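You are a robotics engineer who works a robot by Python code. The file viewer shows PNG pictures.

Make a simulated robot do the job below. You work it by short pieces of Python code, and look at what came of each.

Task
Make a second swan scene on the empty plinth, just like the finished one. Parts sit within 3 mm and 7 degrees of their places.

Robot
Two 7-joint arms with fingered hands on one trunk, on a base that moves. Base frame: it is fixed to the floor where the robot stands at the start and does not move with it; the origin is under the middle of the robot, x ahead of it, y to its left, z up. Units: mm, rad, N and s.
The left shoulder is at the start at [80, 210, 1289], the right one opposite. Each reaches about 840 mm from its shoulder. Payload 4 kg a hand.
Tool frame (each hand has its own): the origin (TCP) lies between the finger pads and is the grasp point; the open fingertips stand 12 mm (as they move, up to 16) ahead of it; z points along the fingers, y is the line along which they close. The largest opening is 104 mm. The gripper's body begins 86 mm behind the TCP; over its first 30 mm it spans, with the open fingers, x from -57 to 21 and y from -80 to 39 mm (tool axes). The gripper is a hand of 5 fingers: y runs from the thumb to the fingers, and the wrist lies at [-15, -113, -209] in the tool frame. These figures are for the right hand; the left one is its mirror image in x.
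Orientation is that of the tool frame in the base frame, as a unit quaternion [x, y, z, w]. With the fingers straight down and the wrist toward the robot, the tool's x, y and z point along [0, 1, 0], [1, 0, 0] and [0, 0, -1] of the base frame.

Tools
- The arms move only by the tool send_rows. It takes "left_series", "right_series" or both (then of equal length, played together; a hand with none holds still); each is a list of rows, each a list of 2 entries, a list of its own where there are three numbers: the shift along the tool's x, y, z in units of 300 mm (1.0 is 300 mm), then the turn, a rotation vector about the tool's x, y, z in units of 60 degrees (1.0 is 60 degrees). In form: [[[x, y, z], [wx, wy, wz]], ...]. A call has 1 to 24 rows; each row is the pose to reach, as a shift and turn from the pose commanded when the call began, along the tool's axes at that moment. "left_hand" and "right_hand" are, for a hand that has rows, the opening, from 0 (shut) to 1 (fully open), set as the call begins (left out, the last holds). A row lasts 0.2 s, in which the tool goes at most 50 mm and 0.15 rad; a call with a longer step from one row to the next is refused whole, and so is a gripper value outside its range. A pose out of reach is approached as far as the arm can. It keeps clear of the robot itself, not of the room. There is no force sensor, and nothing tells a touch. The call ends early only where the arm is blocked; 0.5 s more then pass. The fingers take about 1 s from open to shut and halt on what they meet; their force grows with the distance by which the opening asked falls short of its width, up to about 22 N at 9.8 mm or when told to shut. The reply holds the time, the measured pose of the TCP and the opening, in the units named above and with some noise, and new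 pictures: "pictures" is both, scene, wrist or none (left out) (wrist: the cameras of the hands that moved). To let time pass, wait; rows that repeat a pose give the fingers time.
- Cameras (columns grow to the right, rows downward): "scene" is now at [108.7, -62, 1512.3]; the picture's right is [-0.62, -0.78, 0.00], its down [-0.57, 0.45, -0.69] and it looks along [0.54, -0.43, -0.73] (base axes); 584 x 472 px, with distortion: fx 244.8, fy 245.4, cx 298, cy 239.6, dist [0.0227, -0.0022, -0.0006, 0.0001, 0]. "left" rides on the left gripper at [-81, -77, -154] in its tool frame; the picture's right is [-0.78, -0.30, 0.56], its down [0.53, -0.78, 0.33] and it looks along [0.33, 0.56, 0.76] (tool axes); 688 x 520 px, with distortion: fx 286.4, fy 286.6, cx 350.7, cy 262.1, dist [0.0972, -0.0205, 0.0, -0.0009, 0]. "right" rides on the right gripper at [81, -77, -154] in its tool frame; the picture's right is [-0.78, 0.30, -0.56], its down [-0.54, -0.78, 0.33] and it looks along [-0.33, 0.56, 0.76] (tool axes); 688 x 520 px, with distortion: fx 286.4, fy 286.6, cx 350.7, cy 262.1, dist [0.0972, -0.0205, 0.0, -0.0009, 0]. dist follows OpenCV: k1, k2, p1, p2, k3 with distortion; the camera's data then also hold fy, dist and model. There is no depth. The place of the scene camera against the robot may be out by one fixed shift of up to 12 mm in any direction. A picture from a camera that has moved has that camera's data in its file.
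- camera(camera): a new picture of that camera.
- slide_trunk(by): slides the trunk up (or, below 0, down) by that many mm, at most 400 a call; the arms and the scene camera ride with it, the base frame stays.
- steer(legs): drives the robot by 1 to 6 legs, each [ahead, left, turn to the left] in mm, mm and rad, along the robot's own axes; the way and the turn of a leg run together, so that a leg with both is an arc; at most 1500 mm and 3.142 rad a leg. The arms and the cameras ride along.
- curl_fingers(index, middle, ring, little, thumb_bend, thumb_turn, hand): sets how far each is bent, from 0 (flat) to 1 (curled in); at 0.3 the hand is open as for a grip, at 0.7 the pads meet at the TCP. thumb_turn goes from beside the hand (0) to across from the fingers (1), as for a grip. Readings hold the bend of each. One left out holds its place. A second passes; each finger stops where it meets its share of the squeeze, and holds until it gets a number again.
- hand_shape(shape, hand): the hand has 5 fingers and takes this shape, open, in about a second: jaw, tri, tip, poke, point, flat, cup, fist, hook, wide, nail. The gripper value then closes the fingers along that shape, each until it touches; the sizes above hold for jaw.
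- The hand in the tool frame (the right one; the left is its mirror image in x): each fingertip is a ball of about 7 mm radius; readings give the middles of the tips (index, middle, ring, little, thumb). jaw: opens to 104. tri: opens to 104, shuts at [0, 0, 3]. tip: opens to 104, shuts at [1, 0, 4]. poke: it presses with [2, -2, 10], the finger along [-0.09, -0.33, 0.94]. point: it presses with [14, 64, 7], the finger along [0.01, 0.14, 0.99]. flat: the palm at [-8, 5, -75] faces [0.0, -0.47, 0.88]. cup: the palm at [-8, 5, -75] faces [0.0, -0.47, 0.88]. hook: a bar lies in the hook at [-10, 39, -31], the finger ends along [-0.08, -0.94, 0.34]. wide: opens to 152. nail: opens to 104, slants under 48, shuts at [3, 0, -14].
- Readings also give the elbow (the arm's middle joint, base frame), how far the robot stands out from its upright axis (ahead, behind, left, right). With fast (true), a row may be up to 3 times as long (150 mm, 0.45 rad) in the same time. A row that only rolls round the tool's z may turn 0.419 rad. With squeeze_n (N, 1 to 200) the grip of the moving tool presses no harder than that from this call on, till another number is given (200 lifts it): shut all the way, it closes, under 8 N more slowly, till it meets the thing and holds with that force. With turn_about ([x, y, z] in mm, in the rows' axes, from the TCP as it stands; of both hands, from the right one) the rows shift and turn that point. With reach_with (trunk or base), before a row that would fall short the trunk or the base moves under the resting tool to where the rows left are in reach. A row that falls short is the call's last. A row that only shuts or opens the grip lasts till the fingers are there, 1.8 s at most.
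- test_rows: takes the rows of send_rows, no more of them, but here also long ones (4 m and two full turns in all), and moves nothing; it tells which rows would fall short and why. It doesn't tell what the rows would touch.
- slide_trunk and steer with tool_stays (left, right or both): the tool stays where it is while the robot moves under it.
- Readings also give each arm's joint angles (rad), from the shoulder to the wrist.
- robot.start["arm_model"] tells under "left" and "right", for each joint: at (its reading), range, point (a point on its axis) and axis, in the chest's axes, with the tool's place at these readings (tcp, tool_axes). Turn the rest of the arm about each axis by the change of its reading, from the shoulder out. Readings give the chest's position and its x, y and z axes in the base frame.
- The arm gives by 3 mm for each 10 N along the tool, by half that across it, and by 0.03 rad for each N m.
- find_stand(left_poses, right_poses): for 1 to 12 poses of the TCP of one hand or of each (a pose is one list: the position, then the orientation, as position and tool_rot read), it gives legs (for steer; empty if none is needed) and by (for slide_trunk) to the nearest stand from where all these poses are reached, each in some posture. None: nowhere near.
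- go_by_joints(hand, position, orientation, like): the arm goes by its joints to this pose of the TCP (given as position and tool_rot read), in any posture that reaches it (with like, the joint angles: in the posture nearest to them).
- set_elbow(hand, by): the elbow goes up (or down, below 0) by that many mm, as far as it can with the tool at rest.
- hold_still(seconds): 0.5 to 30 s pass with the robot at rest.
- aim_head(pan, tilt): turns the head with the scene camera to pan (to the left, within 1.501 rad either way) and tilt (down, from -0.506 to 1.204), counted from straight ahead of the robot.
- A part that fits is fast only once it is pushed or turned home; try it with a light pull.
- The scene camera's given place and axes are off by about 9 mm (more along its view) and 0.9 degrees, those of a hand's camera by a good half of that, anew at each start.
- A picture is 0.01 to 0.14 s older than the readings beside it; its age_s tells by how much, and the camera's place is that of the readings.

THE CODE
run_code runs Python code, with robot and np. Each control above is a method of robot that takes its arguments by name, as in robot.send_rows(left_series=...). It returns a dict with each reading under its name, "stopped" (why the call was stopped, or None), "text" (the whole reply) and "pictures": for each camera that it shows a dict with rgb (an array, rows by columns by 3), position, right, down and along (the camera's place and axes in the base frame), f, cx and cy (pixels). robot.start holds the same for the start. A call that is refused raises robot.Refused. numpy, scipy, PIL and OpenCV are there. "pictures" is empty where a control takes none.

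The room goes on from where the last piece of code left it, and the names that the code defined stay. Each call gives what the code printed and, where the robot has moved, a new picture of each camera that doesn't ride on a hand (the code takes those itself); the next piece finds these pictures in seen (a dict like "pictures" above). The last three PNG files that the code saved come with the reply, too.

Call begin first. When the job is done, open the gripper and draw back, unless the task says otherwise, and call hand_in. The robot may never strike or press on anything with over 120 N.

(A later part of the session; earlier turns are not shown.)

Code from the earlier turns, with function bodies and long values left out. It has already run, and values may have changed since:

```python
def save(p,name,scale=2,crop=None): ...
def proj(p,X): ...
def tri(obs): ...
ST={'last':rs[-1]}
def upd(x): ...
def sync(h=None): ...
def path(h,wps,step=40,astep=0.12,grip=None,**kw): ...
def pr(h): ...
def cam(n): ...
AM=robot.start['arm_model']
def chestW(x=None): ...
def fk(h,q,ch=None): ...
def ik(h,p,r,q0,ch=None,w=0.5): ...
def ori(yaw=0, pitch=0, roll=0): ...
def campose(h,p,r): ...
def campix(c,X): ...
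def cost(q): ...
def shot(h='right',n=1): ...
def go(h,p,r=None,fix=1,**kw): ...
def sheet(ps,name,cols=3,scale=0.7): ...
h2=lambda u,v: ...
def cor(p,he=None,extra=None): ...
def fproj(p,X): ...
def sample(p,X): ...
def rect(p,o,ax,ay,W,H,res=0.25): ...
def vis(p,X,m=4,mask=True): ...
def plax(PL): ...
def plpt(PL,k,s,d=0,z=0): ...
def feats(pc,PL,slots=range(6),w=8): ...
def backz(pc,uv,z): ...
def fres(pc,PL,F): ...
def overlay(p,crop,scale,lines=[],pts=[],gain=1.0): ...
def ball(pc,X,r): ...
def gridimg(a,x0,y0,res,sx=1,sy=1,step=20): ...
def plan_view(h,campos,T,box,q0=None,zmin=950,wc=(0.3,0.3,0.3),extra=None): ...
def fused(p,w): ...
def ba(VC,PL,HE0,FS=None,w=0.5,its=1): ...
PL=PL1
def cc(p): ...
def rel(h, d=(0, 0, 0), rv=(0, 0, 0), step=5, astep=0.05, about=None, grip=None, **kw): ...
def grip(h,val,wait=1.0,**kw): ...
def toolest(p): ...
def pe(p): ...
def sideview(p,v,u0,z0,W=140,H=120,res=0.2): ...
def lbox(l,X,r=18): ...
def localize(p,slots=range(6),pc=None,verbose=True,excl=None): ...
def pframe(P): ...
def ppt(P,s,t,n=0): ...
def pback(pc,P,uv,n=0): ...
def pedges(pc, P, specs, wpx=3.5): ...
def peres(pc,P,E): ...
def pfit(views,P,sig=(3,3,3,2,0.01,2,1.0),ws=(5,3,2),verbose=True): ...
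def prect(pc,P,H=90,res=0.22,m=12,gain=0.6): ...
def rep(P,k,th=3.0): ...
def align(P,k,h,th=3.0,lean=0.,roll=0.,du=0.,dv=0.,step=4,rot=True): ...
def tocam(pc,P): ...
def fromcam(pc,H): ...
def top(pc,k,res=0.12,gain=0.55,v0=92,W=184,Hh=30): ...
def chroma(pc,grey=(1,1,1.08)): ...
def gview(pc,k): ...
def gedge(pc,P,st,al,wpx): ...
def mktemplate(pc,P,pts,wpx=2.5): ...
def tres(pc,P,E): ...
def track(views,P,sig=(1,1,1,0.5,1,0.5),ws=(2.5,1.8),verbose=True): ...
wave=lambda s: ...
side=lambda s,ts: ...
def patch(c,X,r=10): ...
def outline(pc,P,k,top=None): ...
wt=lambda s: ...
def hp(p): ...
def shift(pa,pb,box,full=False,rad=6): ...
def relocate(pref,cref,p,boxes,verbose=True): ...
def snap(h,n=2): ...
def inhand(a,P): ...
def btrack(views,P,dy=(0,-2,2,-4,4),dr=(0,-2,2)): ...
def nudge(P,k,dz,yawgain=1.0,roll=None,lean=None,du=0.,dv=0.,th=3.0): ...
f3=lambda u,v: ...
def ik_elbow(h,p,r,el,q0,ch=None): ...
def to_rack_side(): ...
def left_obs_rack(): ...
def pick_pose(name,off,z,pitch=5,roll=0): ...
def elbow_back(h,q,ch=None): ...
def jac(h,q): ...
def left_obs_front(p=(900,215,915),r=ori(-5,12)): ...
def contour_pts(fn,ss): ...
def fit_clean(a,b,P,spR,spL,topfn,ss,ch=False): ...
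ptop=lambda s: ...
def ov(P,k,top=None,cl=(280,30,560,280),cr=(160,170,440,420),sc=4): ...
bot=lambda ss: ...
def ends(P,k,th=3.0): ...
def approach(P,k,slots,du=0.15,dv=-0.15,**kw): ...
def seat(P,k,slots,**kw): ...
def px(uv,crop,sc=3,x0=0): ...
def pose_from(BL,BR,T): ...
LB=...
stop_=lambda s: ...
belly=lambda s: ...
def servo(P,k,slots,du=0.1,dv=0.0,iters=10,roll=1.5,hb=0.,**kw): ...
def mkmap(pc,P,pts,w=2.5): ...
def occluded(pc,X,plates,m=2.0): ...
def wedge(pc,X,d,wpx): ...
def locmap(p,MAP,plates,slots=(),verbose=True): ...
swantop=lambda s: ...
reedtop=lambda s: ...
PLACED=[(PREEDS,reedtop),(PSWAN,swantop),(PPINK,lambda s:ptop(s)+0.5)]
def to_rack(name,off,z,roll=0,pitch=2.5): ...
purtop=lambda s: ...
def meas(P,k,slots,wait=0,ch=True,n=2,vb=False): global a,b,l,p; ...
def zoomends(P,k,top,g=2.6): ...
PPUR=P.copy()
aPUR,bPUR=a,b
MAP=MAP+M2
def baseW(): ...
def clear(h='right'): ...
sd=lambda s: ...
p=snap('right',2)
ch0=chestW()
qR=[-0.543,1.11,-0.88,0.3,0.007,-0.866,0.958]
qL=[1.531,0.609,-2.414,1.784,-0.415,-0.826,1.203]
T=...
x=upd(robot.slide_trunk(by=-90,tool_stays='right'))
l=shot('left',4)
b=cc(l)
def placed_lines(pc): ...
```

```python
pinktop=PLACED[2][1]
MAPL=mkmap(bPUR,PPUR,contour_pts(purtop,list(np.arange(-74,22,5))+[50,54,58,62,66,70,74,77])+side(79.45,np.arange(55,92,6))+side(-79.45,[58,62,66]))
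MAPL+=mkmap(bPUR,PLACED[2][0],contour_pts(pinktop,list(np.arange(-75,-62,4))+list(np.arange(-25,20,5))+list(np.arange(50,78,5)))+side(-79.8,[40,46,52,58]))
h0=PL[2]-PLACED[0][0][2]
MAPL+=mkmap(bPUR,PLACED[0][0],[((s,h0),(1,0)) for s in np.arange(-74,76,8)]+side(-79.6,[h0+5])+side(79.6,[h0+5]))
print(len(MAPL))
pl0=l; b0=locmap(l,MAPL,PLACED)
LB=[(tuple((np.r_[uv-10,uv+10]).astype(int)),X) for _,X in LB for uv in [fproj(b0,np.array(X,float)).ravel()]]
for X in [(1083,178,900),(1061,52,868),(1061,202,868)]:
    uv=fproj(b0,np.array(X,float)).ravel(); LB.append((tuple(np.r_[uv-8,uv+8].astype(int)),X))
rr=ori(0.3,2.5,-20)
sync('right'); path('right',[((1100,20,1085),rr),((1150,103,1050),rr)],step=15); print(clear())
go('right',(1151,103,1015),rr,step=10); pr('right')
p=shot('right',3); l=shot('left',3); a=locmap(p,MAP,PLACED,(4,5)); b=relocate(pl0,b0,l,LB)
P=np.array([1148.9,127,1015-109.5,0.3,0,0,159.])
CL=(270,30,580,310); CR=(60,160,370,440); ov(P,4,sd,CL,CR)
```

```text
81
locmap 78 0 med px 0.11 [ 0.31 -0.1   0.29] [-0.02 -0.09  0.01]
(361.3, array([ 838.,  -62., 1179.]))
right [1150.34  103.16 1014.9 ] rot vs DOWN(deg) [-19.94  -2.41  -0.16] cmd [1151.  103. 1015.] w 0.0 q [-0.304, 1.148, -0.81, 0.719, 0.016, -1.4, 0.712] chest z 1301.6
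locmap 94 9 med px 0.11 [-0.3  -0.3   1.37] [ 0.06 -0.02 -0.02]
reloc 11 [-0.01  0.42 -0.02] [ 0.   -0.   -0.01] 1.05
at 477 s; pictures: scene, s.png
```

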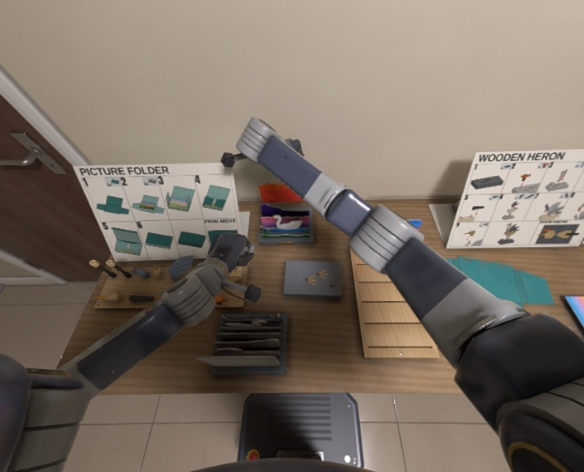

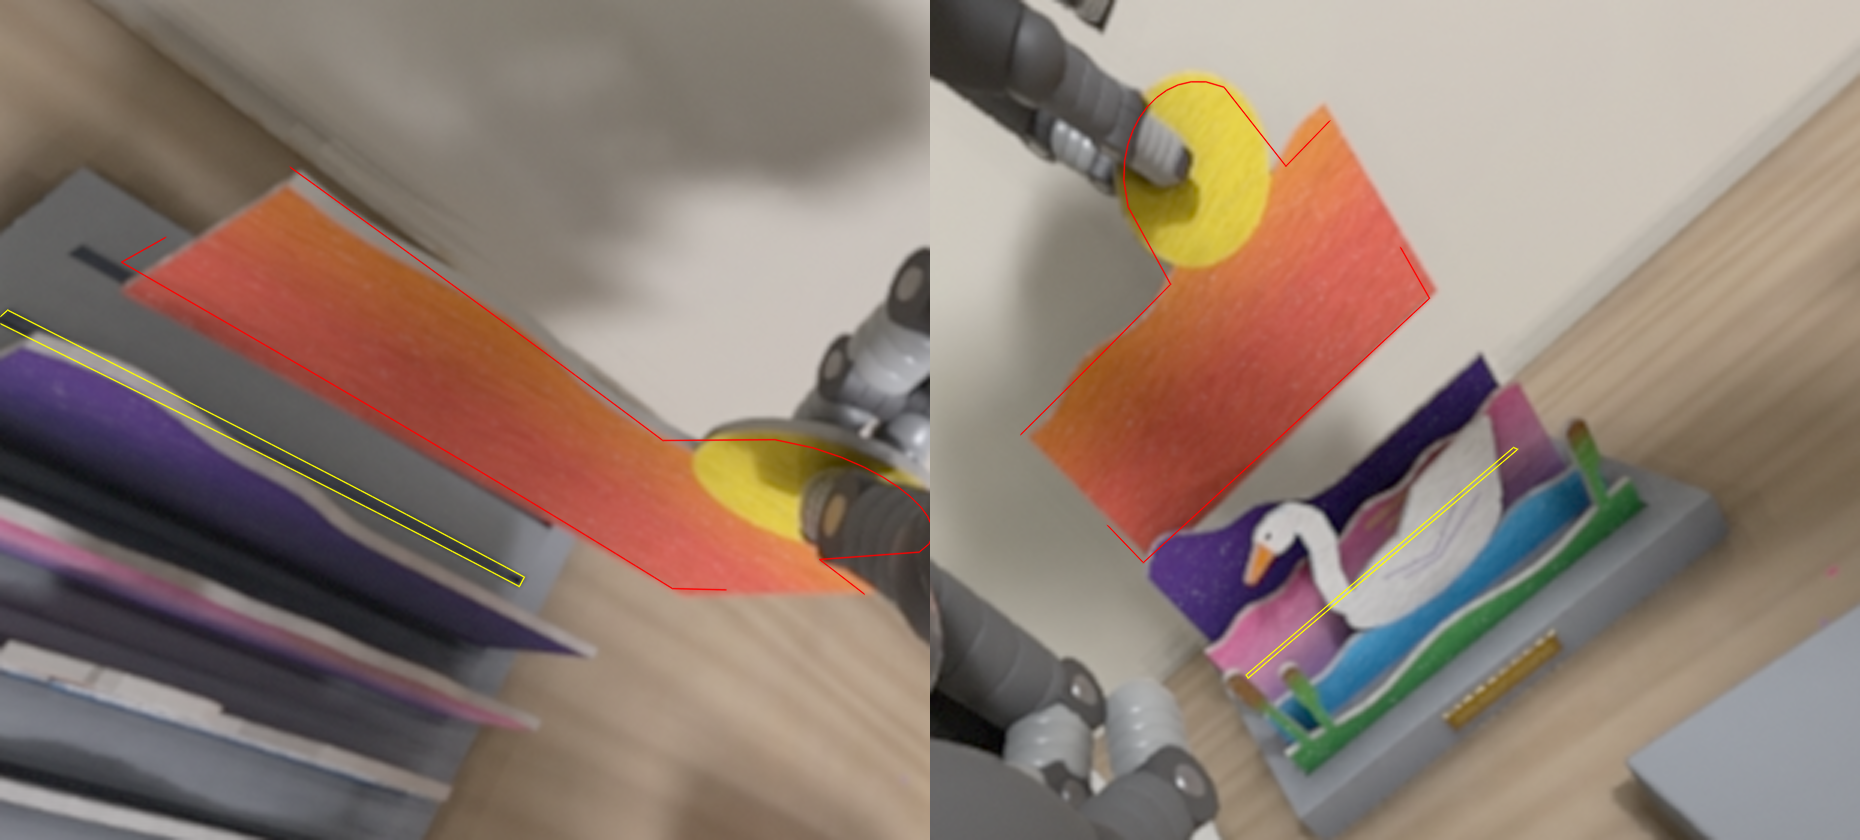

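```python
BL,e1=tri([(a,px((124,291),CR)),(b,px((1146,553),CL,3,930))]); BR,e2=tri([(a,px((676,597),CR)),(b,px((1436,291),CL,3,930))]); TLc,e3=tri([(a,px((288,186),CR)),(b,px((1029,437),CL,3,930))])
print(BL,BR,TLc,e1,e2,e3,np.linalg.norm(BL-BR))
P=pose_from(BL,BR,TLc); P[6]=159.2; print(P)
spR=[('B',np.arange(-75,76,7.)),('L',np.arange(5,72,7.)),('R',np.arange(5,62,7.))]; spL=[('B',np.arange(-75,45,8.)),('L',np.arange(5,72,7.)),('R',np.arange(5,74,7.))]
P=pfit([(chroma(a),spR),(chroma(b),spL)],P,sig=(3,3,3,2,1,2,0.5),ws=(4,2.5)); rep(P,4)
save(np.hstack([prect(a,P,135),prect(b,P,135)]),'s.png',1)
```

```text
[1142.72  202.55  909.91] [1147.57   44.79  906.15] [1147.16  204.56  978.62] [0.5, 0.5] [0.3, 0.3] [0.0, 0.0] 157.88146255535167
[1145.14  123.67  908.03    1.76    3.75    1.37  159.2 ]
edges [(41, np.float64(0.1)), (35, np.float64(0.08))] sd [0.05 0.07 0.1  0.05 0.14 0.08 0.09]
left end du,v,h [-3.91 74.96 79.66]  right end [ -0.46 -84.47  83.64]  mid [-2.18 -4.75 81.65] yaw err 1.24 lean 1.2 roll -1.43 W 159.5
at 477 s; pictures: s.png
```

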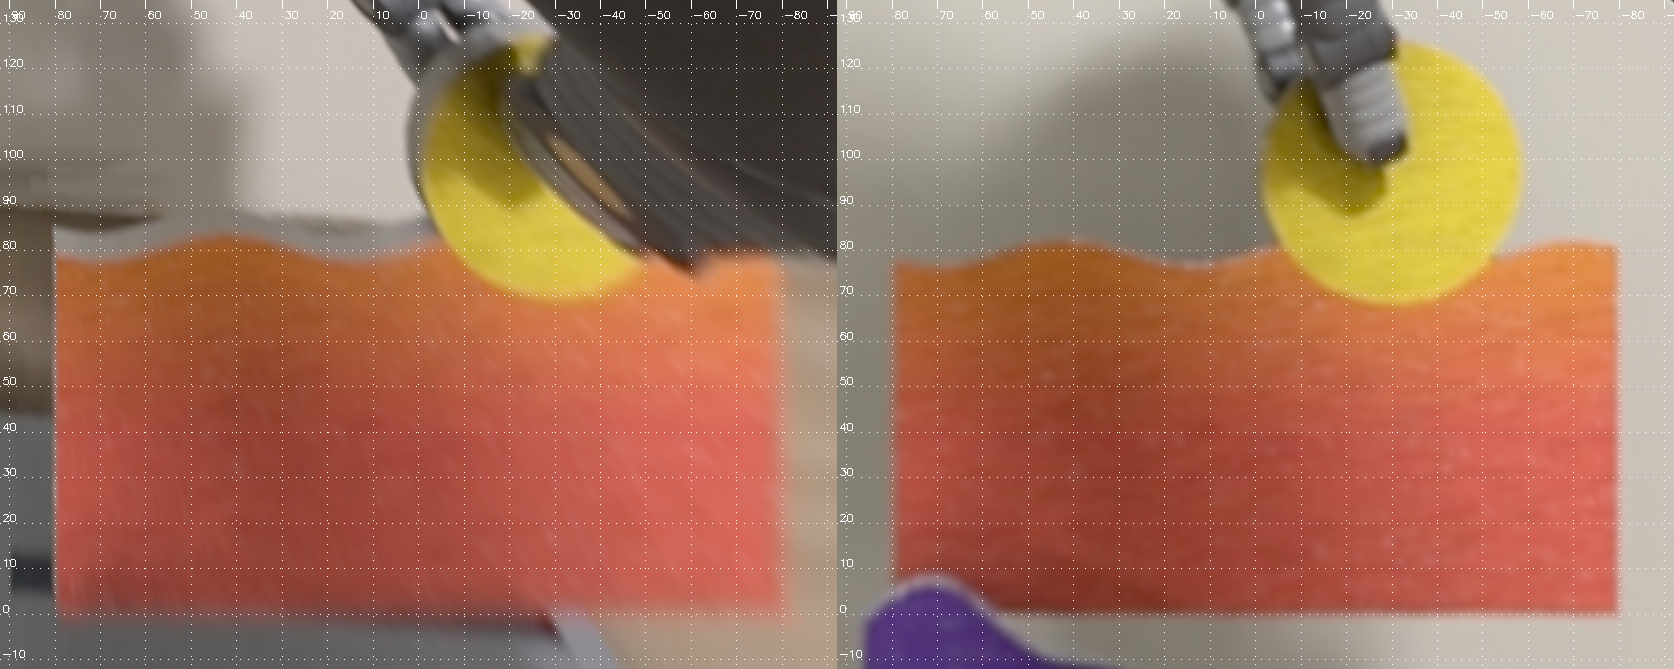

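```python
band=lambda s:79.5+2.8*np.cos(2*np.pi*(np.asarray(s)-42)/55.5)
suntop=lambda s:np.where(abs(np.asarray(s)+30)<28.6,np.maximum(96.7+np.sqrt(np.maximum(0,28.6**2-(np.asarray(s)+30)**2)),band(s)),band(s))
P=fit_clean(a,b,P,spR,spL,band,np.arange(0,77,5.),ch=True); rep(P,4)
disc=lambda angs:[((-30+28.6*np.cos(t),96.7+28.6*np.sin(t)),(-np.sin(t),np.cos(t))) for t in np.radians(angs)]
hw=P[6]/2
ptsR=bot(np.arange(-74,78,6))+bot([76,77])+side(hw,np.arange(4,74,4))+side(-hw,np.arange(6,70,6))+contour_pts(band,np.arange(0,78,5))+disc(np.arange(-120,40,12))
ptsL=bot(np.arange(-74,50,8))+side(hw,np.arange(10,74,6))+side(-hw,np.arange(6,78,5))+contour_pts(band,list(np.arange(0,78,5))+[-60,-65,-70,-75])+disc(list(np.arange(-30,20,12))+list(np.arange(100,215,10))+list(np.arange(-120,-50,15)))
TR=mktemplate(chroma(a),P,ptsR,2.5); TL_=mktemplate(chroma(b),P,ptsL,2.5); print(len(TR),len(ptsR),len(TL_),len(ptsL))
def dev(T,pts): 
    X=np.array([p_[0] for p_ in pts]); return np.array([np.linalg.norm(X-t[0],axis=1).min() for t in T])
print(dev(TR,ptsR).round(1),dev(TL_,ptsL).round(1))
TR=[t for t,d in zip(TR,dev(TR,ptsR)) if d<1.6]; TL_=[t for t,d in zip(TL_,dev(TL_,ptsL)) if d<1.3]
TOP=suntop
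P=meas(P,4,(4,5),vb=True)
P=nudge(P,4,-35,yawgain=1,roll=-1.5,lean=0,du=0.1,dv=-1.3); print(ST['last']['stopped'])
P=meas(P,4,(4,5),vb=True)
CR=(40,150,350,430); ov(P,4,suntop,CL,CR)
```

```text
edges [(41, np.float64(0.15)), (35, np.float64(0.08))] sd [0.05 0.07 0.1  0.05 0.01 0.08 0.09]
top offs R [-0.41 -0.4  -0.37 -0.21 -0.31 -0.18 -0.39 -0.08 -0.41 -0.54 -0.33 -0.33 -0.44 -0.3  -0.5  -0.57] L [-0.36 -0.36 -0.23 -0.34 -0.34 -0.34 -0.45 -0.34 -0.55 -0.57 -0.24 -0.37 -0.36 -0.24 -0.35 -0.47]
left end du,v,h [-3.92 74.94 79.84]  right end [ -0.62 -84.54  83.67]  mid [-2.27 -4.8  81.75] yaw err 1.19 lean 1.8 roll -1.38 W 159.6
87 87 84 84
[0.6 1.3 0.9 0.9 0.9 0.9 0.6 0.8 0.3 0.5 0.3 0.3 0.  0.2 0.  0.2 0.  0.  0.2 0.2 0.2 0.  0.  0.2 0.2 0.5 0.5 0.4 0.2 0.1 0.1 0.1 0.1 0.  0.  0.1 0.
 0.  0.1 0.1 0.1 0.1 0.1 0.1 0.1 0.1 0.3 0.3 0.6 0.6 0.9 0.8 0.8 0.8 1.  0.8 0.7 0.5 0.5 0.3 0.3 0.4 0.1 0.5 0.1 0.5 0.6 0.3 0.3 0.3 0.3 0.5 0.6 0.4
 0.4 0.  0.4 0.5 0.6 0.6 0.6 0.7 0.5 0.6 0.6 0.4 0.1] [0.  0.1 0.1 0.1 0.1 0.  0.1 0.  0.1 0.3 0.3 0.1 0.  0.3 0.3 0.1 0.  0.  0.  0.  0.  0.  0.1 0.1 0.  0.  0.  0.1 0.2 0.1 0.1 0.1 0.  0.  0.1 0.  0.1
 0.  0.  0.  0.1 0.  0.3 0.3 0.2 0.3 0.3 0.3 0.4 0.3 0.5 0.6 0.2 0.3 0.3 0.2 0.3 0.5 0.8 0.7 0.5 0.1 0.1 0.  0.  0.1 0.  0.5 0.6 0.6 0.6 0.5 0.3 0.3
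 0.1 0.1 0.1 0.1 0.5 0.1 0.2 0.1 0.1 0.1]
locmap 91 7 med px 0.1 [-0.17 -0.26  1.17] [ 0.04 -0.01 -0.02]
reloc 11 [-0.04  0.47 -0.01] [-0.   -0.01 -0.02] 1.02
left end du,v,h [-4.05 74.93 79.83]  right end [ -0.67 -84.55  83.71]  mid [-2.36 -4.81 81.77] yaw err 1.21 lean 1.8 roll -1.39 W 159.6
    t 476.9 score 0.04 87 84 in hand [ -7.33  56.18 -97.42   1.85   3.32  18.21]
  nudge [  2.44   3.52 -35.  ] [-0.11 -1.77 -1.21]
None
locmap 95 1 med px 0.09 [-0.63 -0.08  0.55] [ 0.08 -0.09 -0.04]
reloc 11 [0.02 0.39 0.02] [ 0.01  0.01 -0.01] 1.35
left end du,v,h [ 0.58 77.9  43.6 ]  right end [  0.89 -81.57  48.68]  mid [ 0.73 -1.83 46.14] yaw err 0.11 lean -0.0 roll -1.83 W 159.6
    t 479.0 score 0.12 87 63 in hand [ -7.46  55.87 -97.14   1.91   3.27  18.04]
at 479 s; pictures: scene, s.png
```

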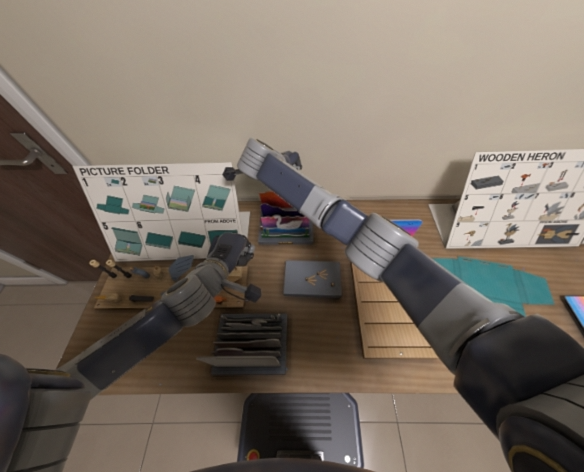

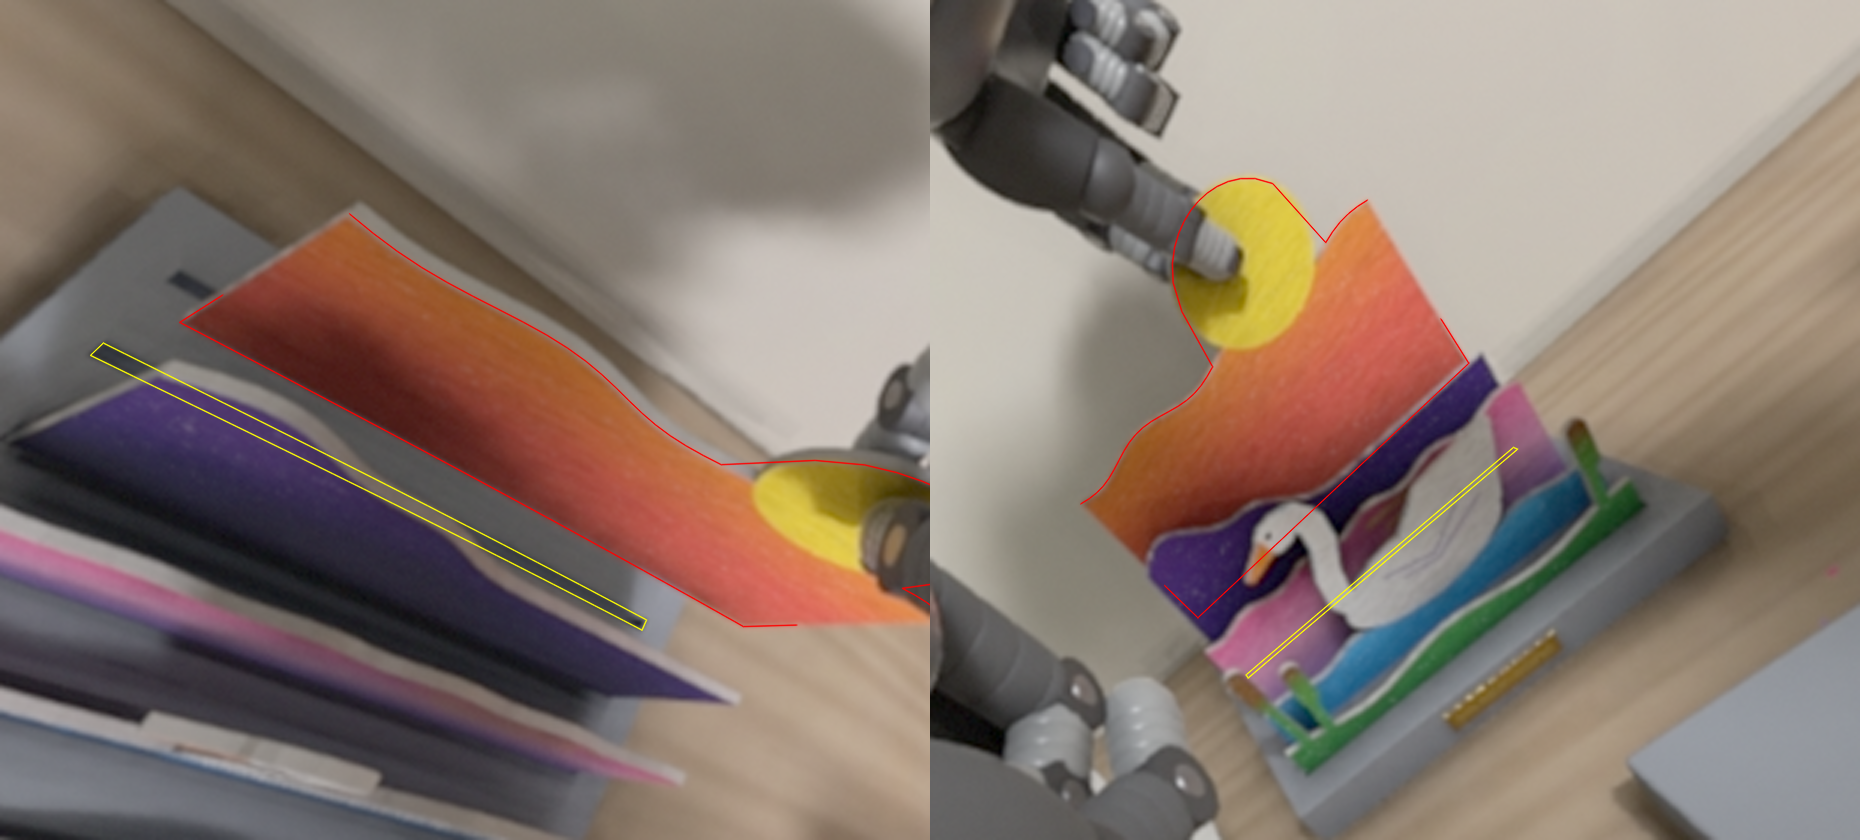

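```python
P=nudge(P,4,-36,yawgain=1,roll=-1.7,du=0.1,dv=-1.3); print(ST['last']['stopped'])
P=meas(P,4,(4,5),vb=True); print(a['position']); zoomends(P,4,suntop,2)
```

```text
nudge [ -0.64   0.53 -36.  ] [ 0.13  0.   -0.11]
None
locmap 95 0 med px 0.09 [ 0.04 -0.05  0.04] [ 0.09 -0.1   0.  ]
reloc 11 [-0.11  0.19  0.23] [ 0.05  0.01 -0.02] 1.38
left end du,v,h [-2.08 79.85  9.18]  right end [ -0.97 -79.67  12.53]  mid [-1.52  0.09 10.85] yaw err 0.40 lean 0.3 roll -1.20 W 159.6
    t 481.4 score 0.17 67 47 in hand [ -7.88  55.92 -96.57   2.2    3.34  18.16]
[1073.76  228.16 1055.25]
at 481 s; pictures: scene, s.png
```

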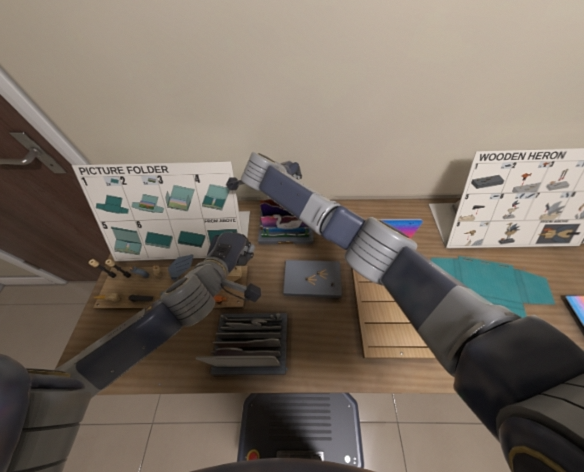

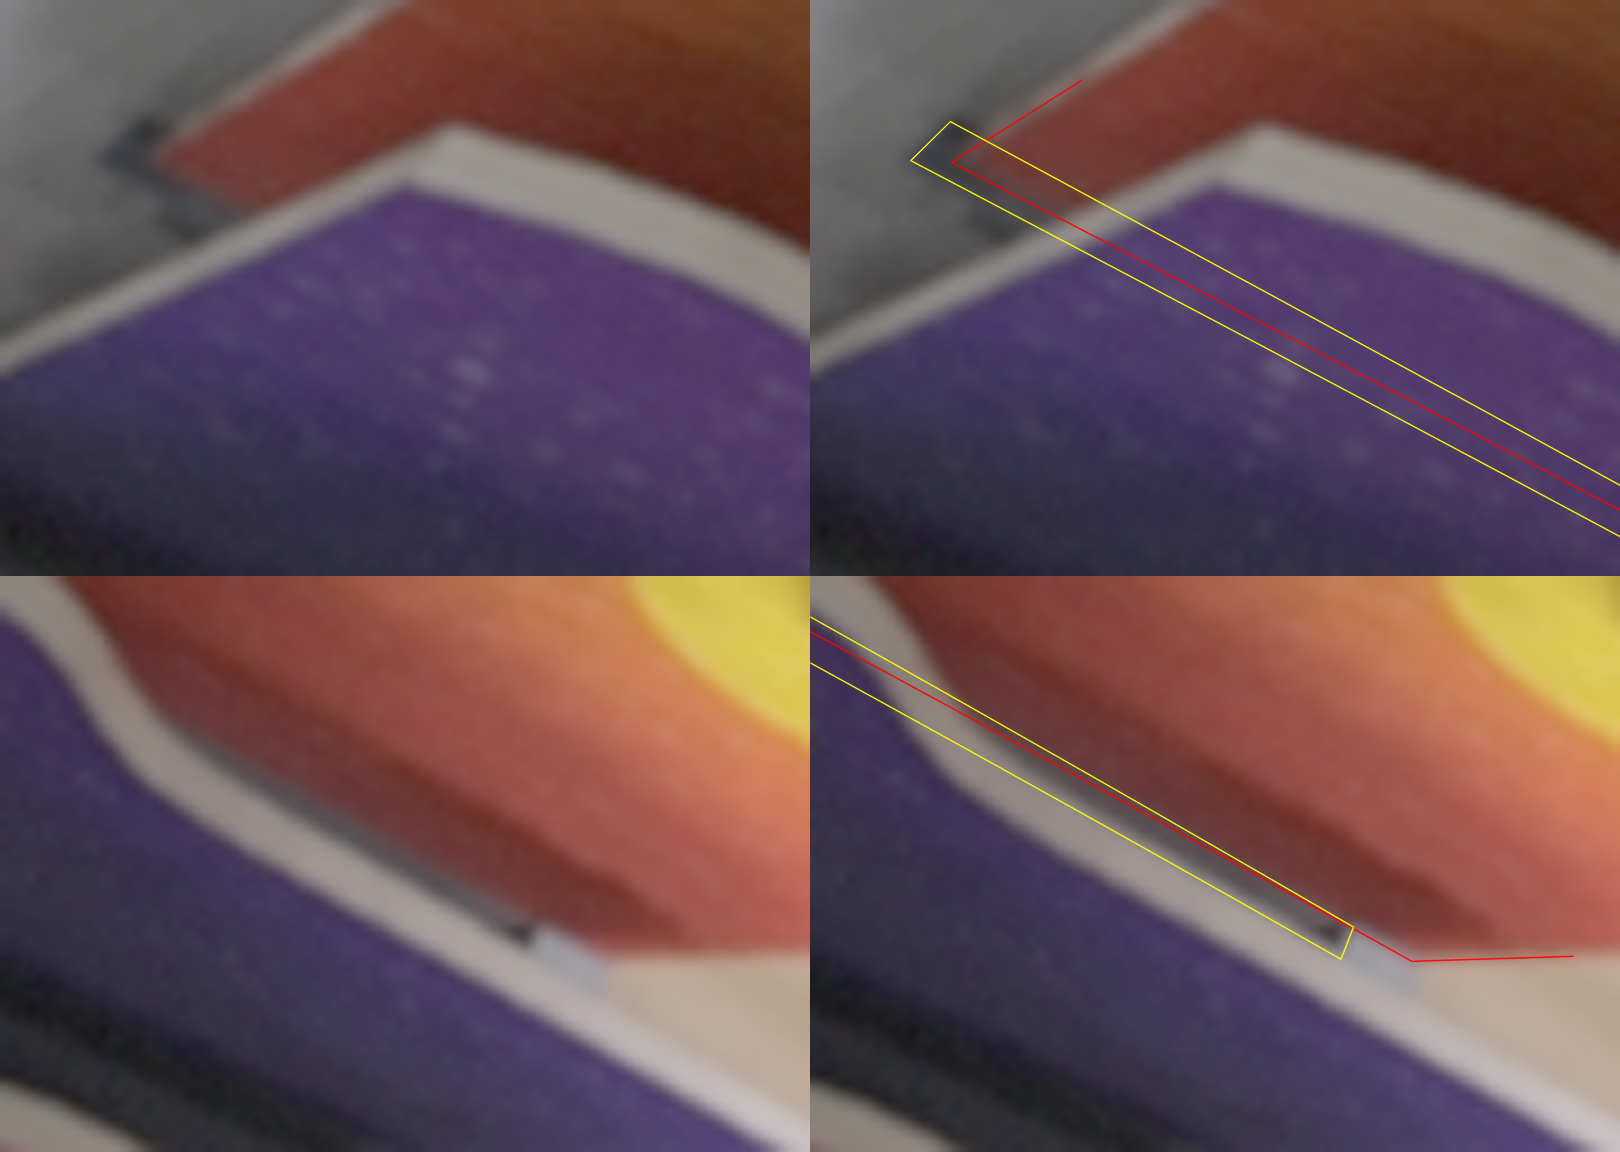

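```python
P,ok=servo(P,4,(),du=0.0,dv=0,iters=9,roll=-1.7,hb=0.8)
print(ok); pr('right'); zoomends(P,4,suntop,2)
```

```text
left end du,v,h [-2.25 79.89  9.21]  right end [ -0.98 -79.63  12.53]  mid [-1.62  0.13 10.87] yaw err 0.46 lean 0.4 roll -1.19 W 159.6
    t 481.4 score 0.17 60 47 in hand [ -7.97  55.98 -96.56   2.27   3.36  18.19]
  nudge [ 1.38 -1.21 -6.01] [ 0.    0.   -0.41]
left end du,v,h [ 0.08 77.93  2.38]  right end [ -0.46 -81.56   6.97]  mid [-0.19 -1.82  4.68] yaw err -0.19 lean 0.1 roll -1.65 W 159.6
    t 482.0 score 0.17 60 45 in hand [ -7.5   55.51 -96.9    2.09   3.1   17.8 ]
  nudge [-0.06  0.31 -3.98] [ 0.  0. -0.]
left end du,v,h [-0.34 78.74 -1.54]  right end [ -0.33 -80.77   2.1 ]  mid [-0.34 -1.02  0.28] yaw err 0.00 lean 0.5 roll -1.31 W 159.6
    t 482.7 score 0.15 58 43 in hand [ -8.08  56.01 -96.79   2.27   3.43  18.14]
  nudge [0.23 1.27 0.  ] [ 0.  0. -0.]
left end du,v,h [-0.5  80.31 -1.75]  right end [ -0.08 -79.2    2.14]  mid [-0.29  0.55  0.19] yaw err 0.15 lean 0.7 roll -1.40 W 159.6
    t 483.2 score 0.19 58 43 in hand [ -8.56  55.59 -96.69   2.44   3.55  17.9 ]
  nudge [ 0.14 -0.21 -2.5 ] [ 0.    0.   -0.09]
left end du,v,h [-0.7  80.86 -2.95]  right end [  0.07 -78.66   0.25]  mid [-0.32  1.1  -1.35] yaw err 0.28 lean 0.9 roll -1.15 W 159.6
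    t 483.7 score 0.18 57 41 in hand [ -9.02  56.02 -96.45   2.56   3.77  18.24]
  nudge [ 0.23 -0.85  0.  ] [ 0.    0.   -0.22]
left end du,v,h [-0.49 79.71 -4.04]  right end [ -0.26 -79.81  -0.73]  mid [-0.38 -0.05 -2.39] yaw err 0.08 lean 0.9 roll -1.19 W 159.6
    t 484.3 score 0.17 57 41 in hand [ -9.69  56.11 -96.31   2.78   4.01  18.29]
  nudge [ 0.19  0.21 -2.5 ] [ 0.    0.   -0.05]
left end du,v,h [-0.43 79.83 -5.66]  right end [ -0.01 -79.69  -2.26]  mid [-0.22  0.07 -3.96] yaw err 0.15 lean 1.0 roll -1.22 W 159.6
    t 484.8 score 0.17 55 41 in hand [ -9.88  56.07 -96.5    2.82   4.12  18.26]
IN
True
right [1151.59  106.86  930.3 ] rot vs DOWN(deg) [-19.83  -3.88  -2.24] cmd [1151.59  106.86  930.3 ] w 0.0 q [-0.372, 1.08, -0.876, 0.522, -0.03, -1.21, 0.89] chest z 1299.5
at 485 s; pictures: scene, s.png
```

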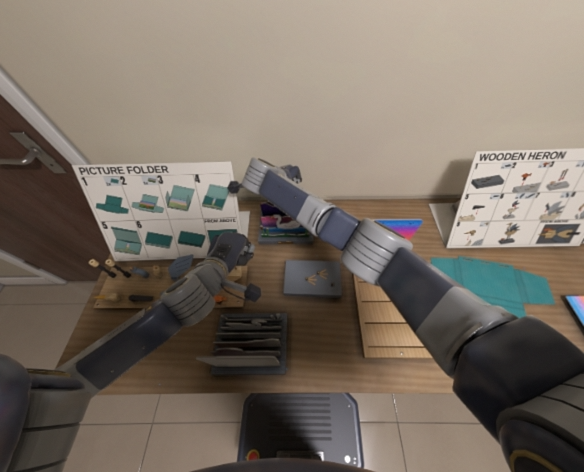

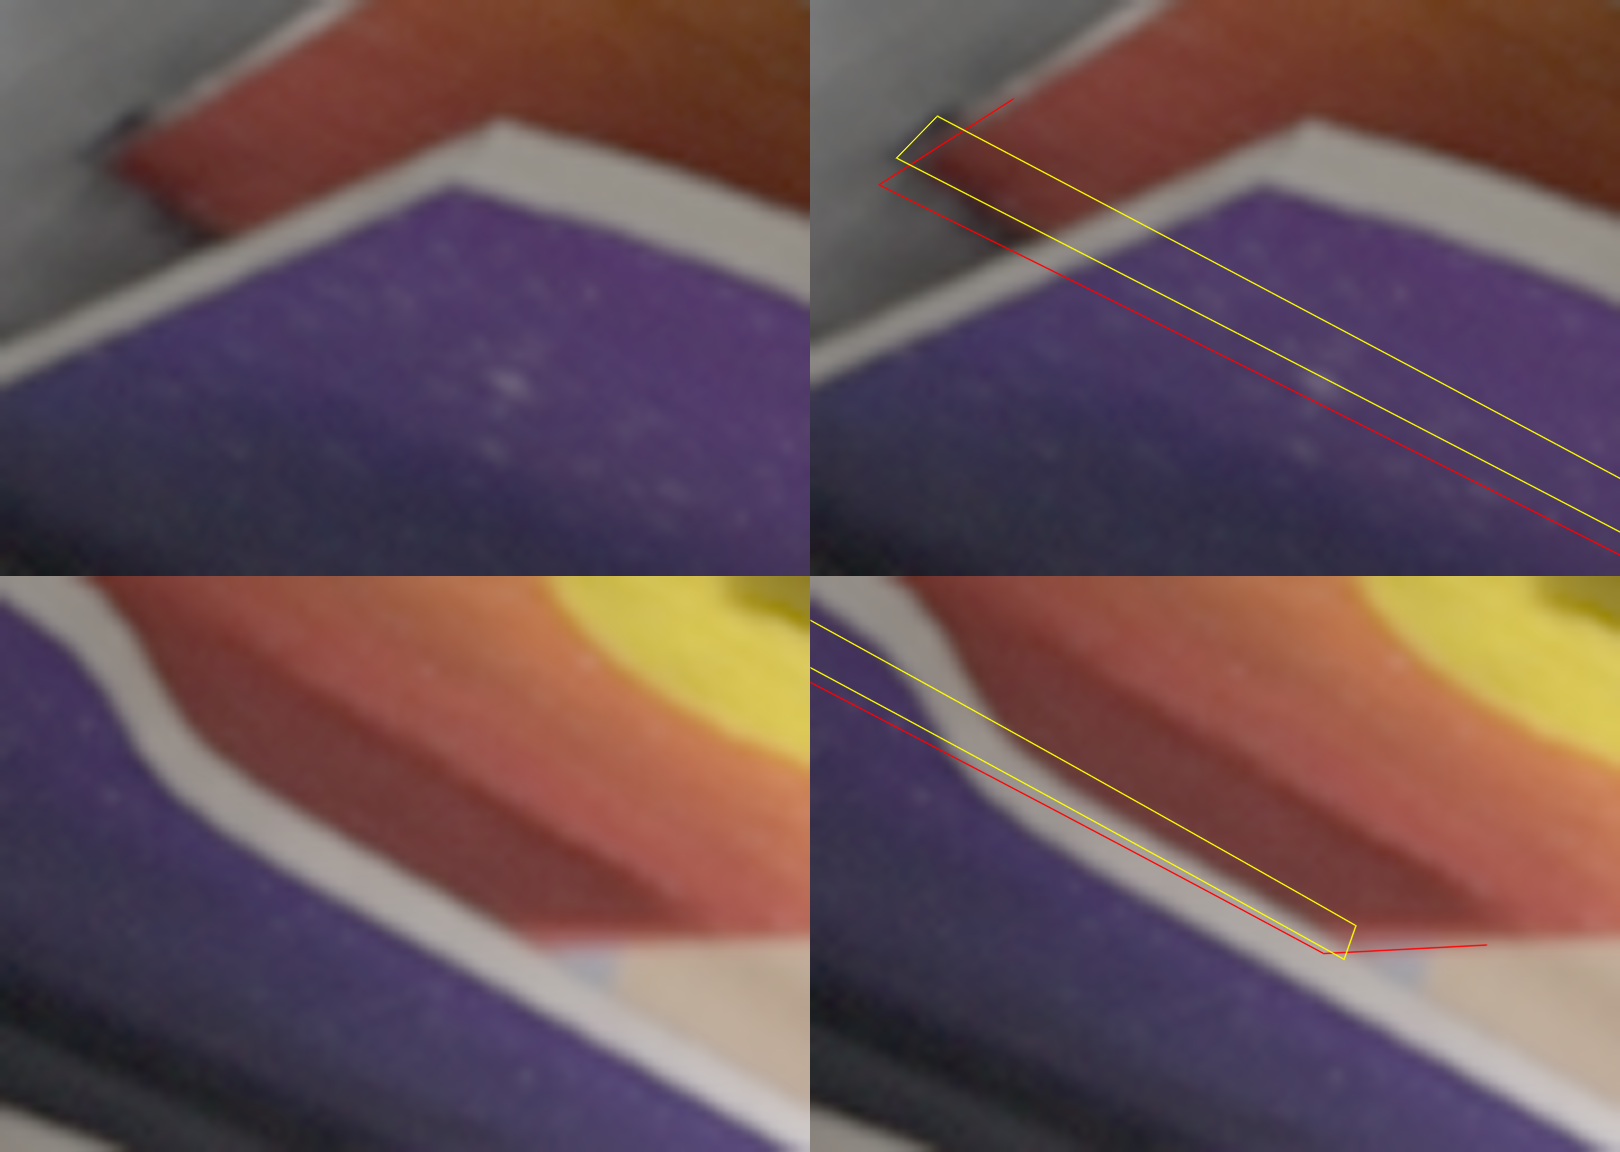

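```python
P=seat(P,4,()); pr('right'); ov(P,4,suntop,CL,CR)
```

```text
left end du,v,h [-0.69 80.06 -6.63]  right end [ -0.61 -79.5   -5.89]  mid [-0.65  0.28 -6.26] yaw err 0.03 lean 0.2 roll -0.27 W 159.6
    t 485.6 score 0.23 54 40 in hand [ -9.86  56.2  -96.23   2.65   4.07  18.5 ]
left end du,v,h [-0.68 79.92 -8.89]  right end [ -0.59 -79.63  -8.88]  mid [-0.64  0.15 -8.88] yaw err 0.03 lean 0.0 roll -0.00 W 159.6
    t 486.3 score 0.20 52 36 in hand [ -9.57  56.87 -96.11   2.66   3.96  18.86]
left end du,v,h [ -1.14  80.37 -10.6 ]  right end [ -0.7  -79.19 -11.62]  mid [ -0.92   0.59 -11.11] yaw err 0.16 lean 0.4 roll 0.37 W 159.6
    t 487.1 score 0.19 51 33 in hand [-11.04  56.65 -95.89   2.78   4.69  18.82]
left end du,v,h [ -0.82  80.31 -10.91]  right end [ -0.67 -79.24 -11.5 ]  mid [ -0.75   0.54 -11.21] yaw err 0.06 lean 0.2 roll 0.21 W 159.6
    t 487.6 score 0.21 50 31 in hand [-10.72  56.23 -95.78   2.66   4.62  18.66]
right [1149.34  105.46  920.7 ] rot vs DOWN(deg) [-18.85  -5.1   -2.72] cmd [1149.34  105.46  920.7 ] w 0.0 q [-0.347, 1.044, -0.885, 0.567, -0.052, -1.192, 0.923] chest z 1299.4
at 488 s; pictures: scene, s.png
```

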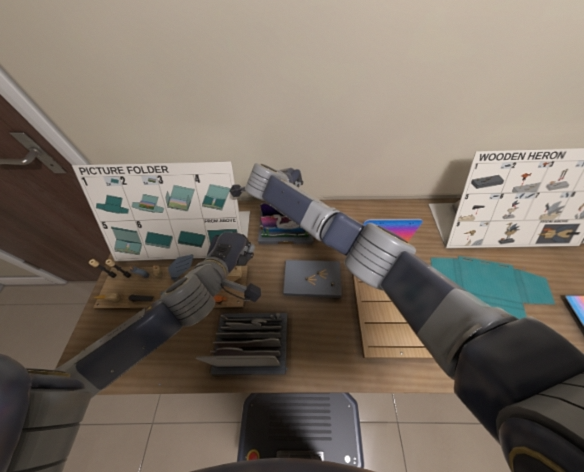

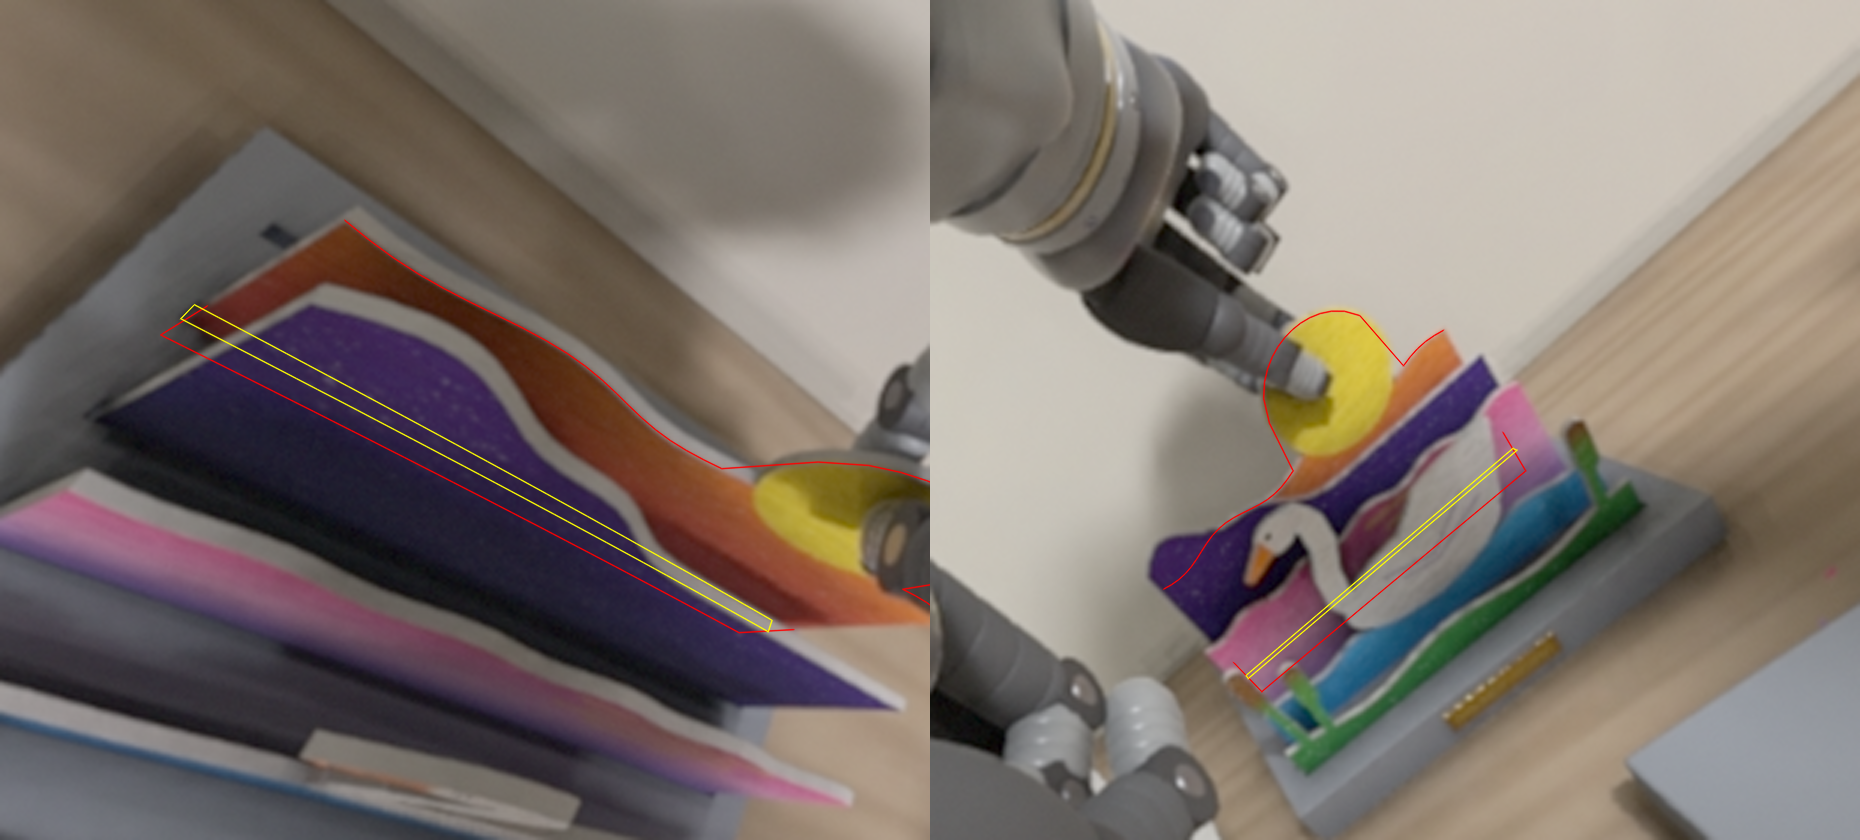

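```python
x=grip('right',0.11,3); print(x['stopped']); pr('right')
x=rel('right',(0,0,12),step=4); print(x['stopped'])
if not x['stopped']:
    x=rel('right',(0,0,40),step=10); print(x['stopped'])
P=meas(P,4,(5,),wait=0.5,vb=True); pr('right'); ov(P,4,suntop,CL,CR)
```

```text
width 9.8 [[8.5, 12.4, 3.7], [-8.3, 12.8, 4.0], [-24.7, -7.6, -55.6], [-35.6, -8.3, -62.0], [0.0, -14.6, 2.6]]
None
right [1149.55  103.82  918.1 ] rot vs DOWN(deg) [-18.79  -5.01  -2.72] cmd [1149.34  105.46  920.7 ] w 9.8 q [-0.347, 1.042, -0.885, 0.564, -0.052, -1.19, 0.925] chest z 1299.8
None
None
locmap 98 0 med px 0.1 [-0.74 -0.02  0.24] [0.08 0.01 0.04]
reloc 11 [-0.05  0.33  0.  ] [ 0.03 -0.01 -0.02] 1.1
left end du,v,h [ -0.61  80.13 -11.24]  right end [ -0.47 -79.43 -11.6 ]  mid [ -0.54   0.35 -11.42] yaw err 0.05 lean 0.3 roll 0.13 W 159.6
    t 494.8 score 0.18 54 33 in hand [ -15.35   72.31 -142.39    2.69    4.56   18.6 ]
right [1150.33  103.48  971.2 ] rot vs DOWN(deg) [-18.79  -5.01  -2.72] cmd [1150.27  103.35  971.3 ] w 9.8 q [-0.307, 1.079, -0.859, 0.695, -0.037, -1.316, 0.848] chest z 1299.8
at 495 s; pictures: scene, s.png
```

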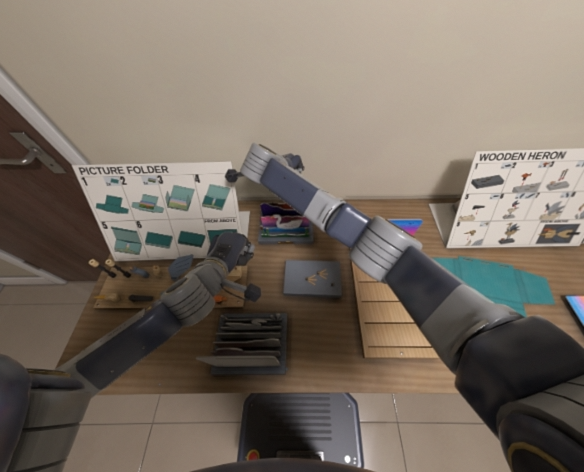

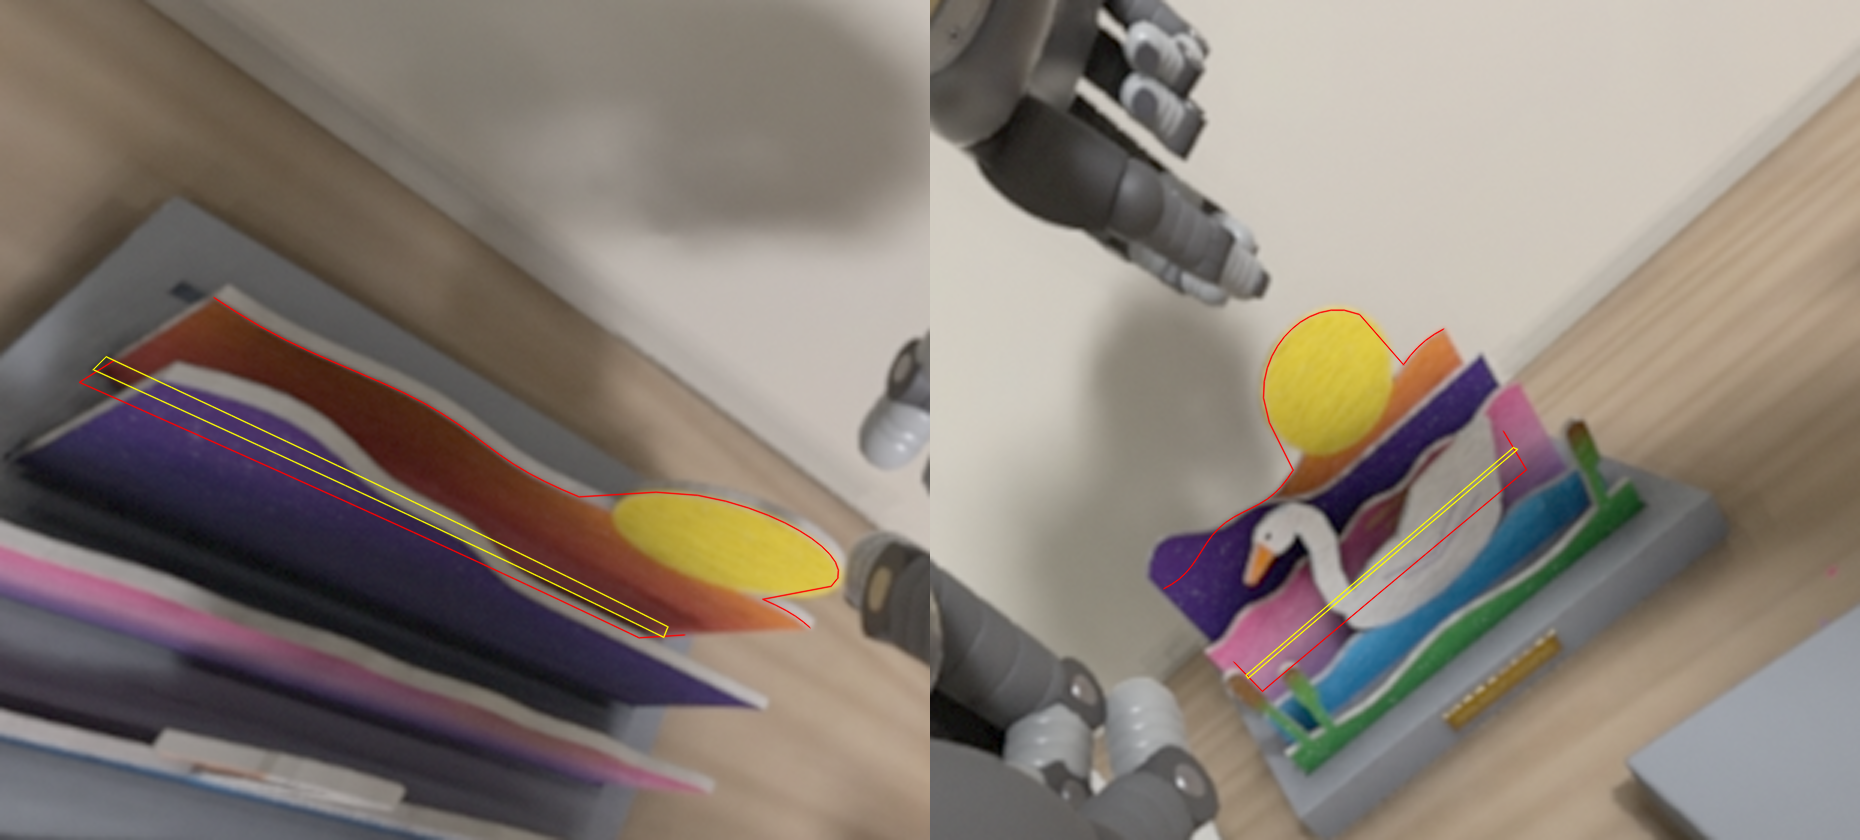

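```python
PSUN=P.copy(); PLACED.append((PSUN,suntop)); TSUN=(TR,TL_); aSUN,bSUN=a,b
M3=mkmap(a,PSUN,contour_pts(band,np.arange(0,78,5))+side(79.8,np.arange(26,74,6))+disc(np.arange(-170,180,15))+side(-79.8,np.arange(40,76,8)))
print(len(M3)); MAP=MAP+M3
rr=ori(0.3,4,-8)
sync('right'); path('right',[((1150,125,1000),rr)],step=10)
go('right',(1163,133,985),rr,step=8); pr('right'); print(clear())
p=shot('right',3); l=shot('left',2); a=locmap(p,MAP,PLACED,(5,)); b=relocate(pl0,b0,l,LB); print(a['position'])
Pn=np.array([1170.9,127.7,810.9,0.29,0,0,159.])
vv=np.linspace(-100,400,60)
LW=[(fproj(a,np.c_[0*vv+u_,vv,0*vv+802.5]),c_) for u_,c_ in ((1210,(0,255,0)),(1220,(0,255,255)),(1230,(255,0,255)))]
save(overlay(p,np.array((60,120,560,460)),3,outline(a,Pn,5,None)+LW,gain=1.7),'s.png',1)
```

```text
53
right [1162.68  132.19  984.8 ] rot vs DOWN(deg) [-7.75 -4.42 -0.05] cmd [1163.  133.  985.] w 9.8 q [-0.288, 1.096, -0.766, 0.71, 0.065, -1.206, 0.806] chest z 1299.8
(345.3, array([ 823.,  -67., 1150.]))
locmap 155 0 med px 0.13 [ 0.02 -0.43  0.73] [ 0.1  -0.08 -0.05]
reloc 10 [-0.12  0.53 -0.11] [-0.01 -0.03 -0.02] 0.78
[1083.25  225.49 1118.28]
at 500 s; pictures: scene, s.png
```

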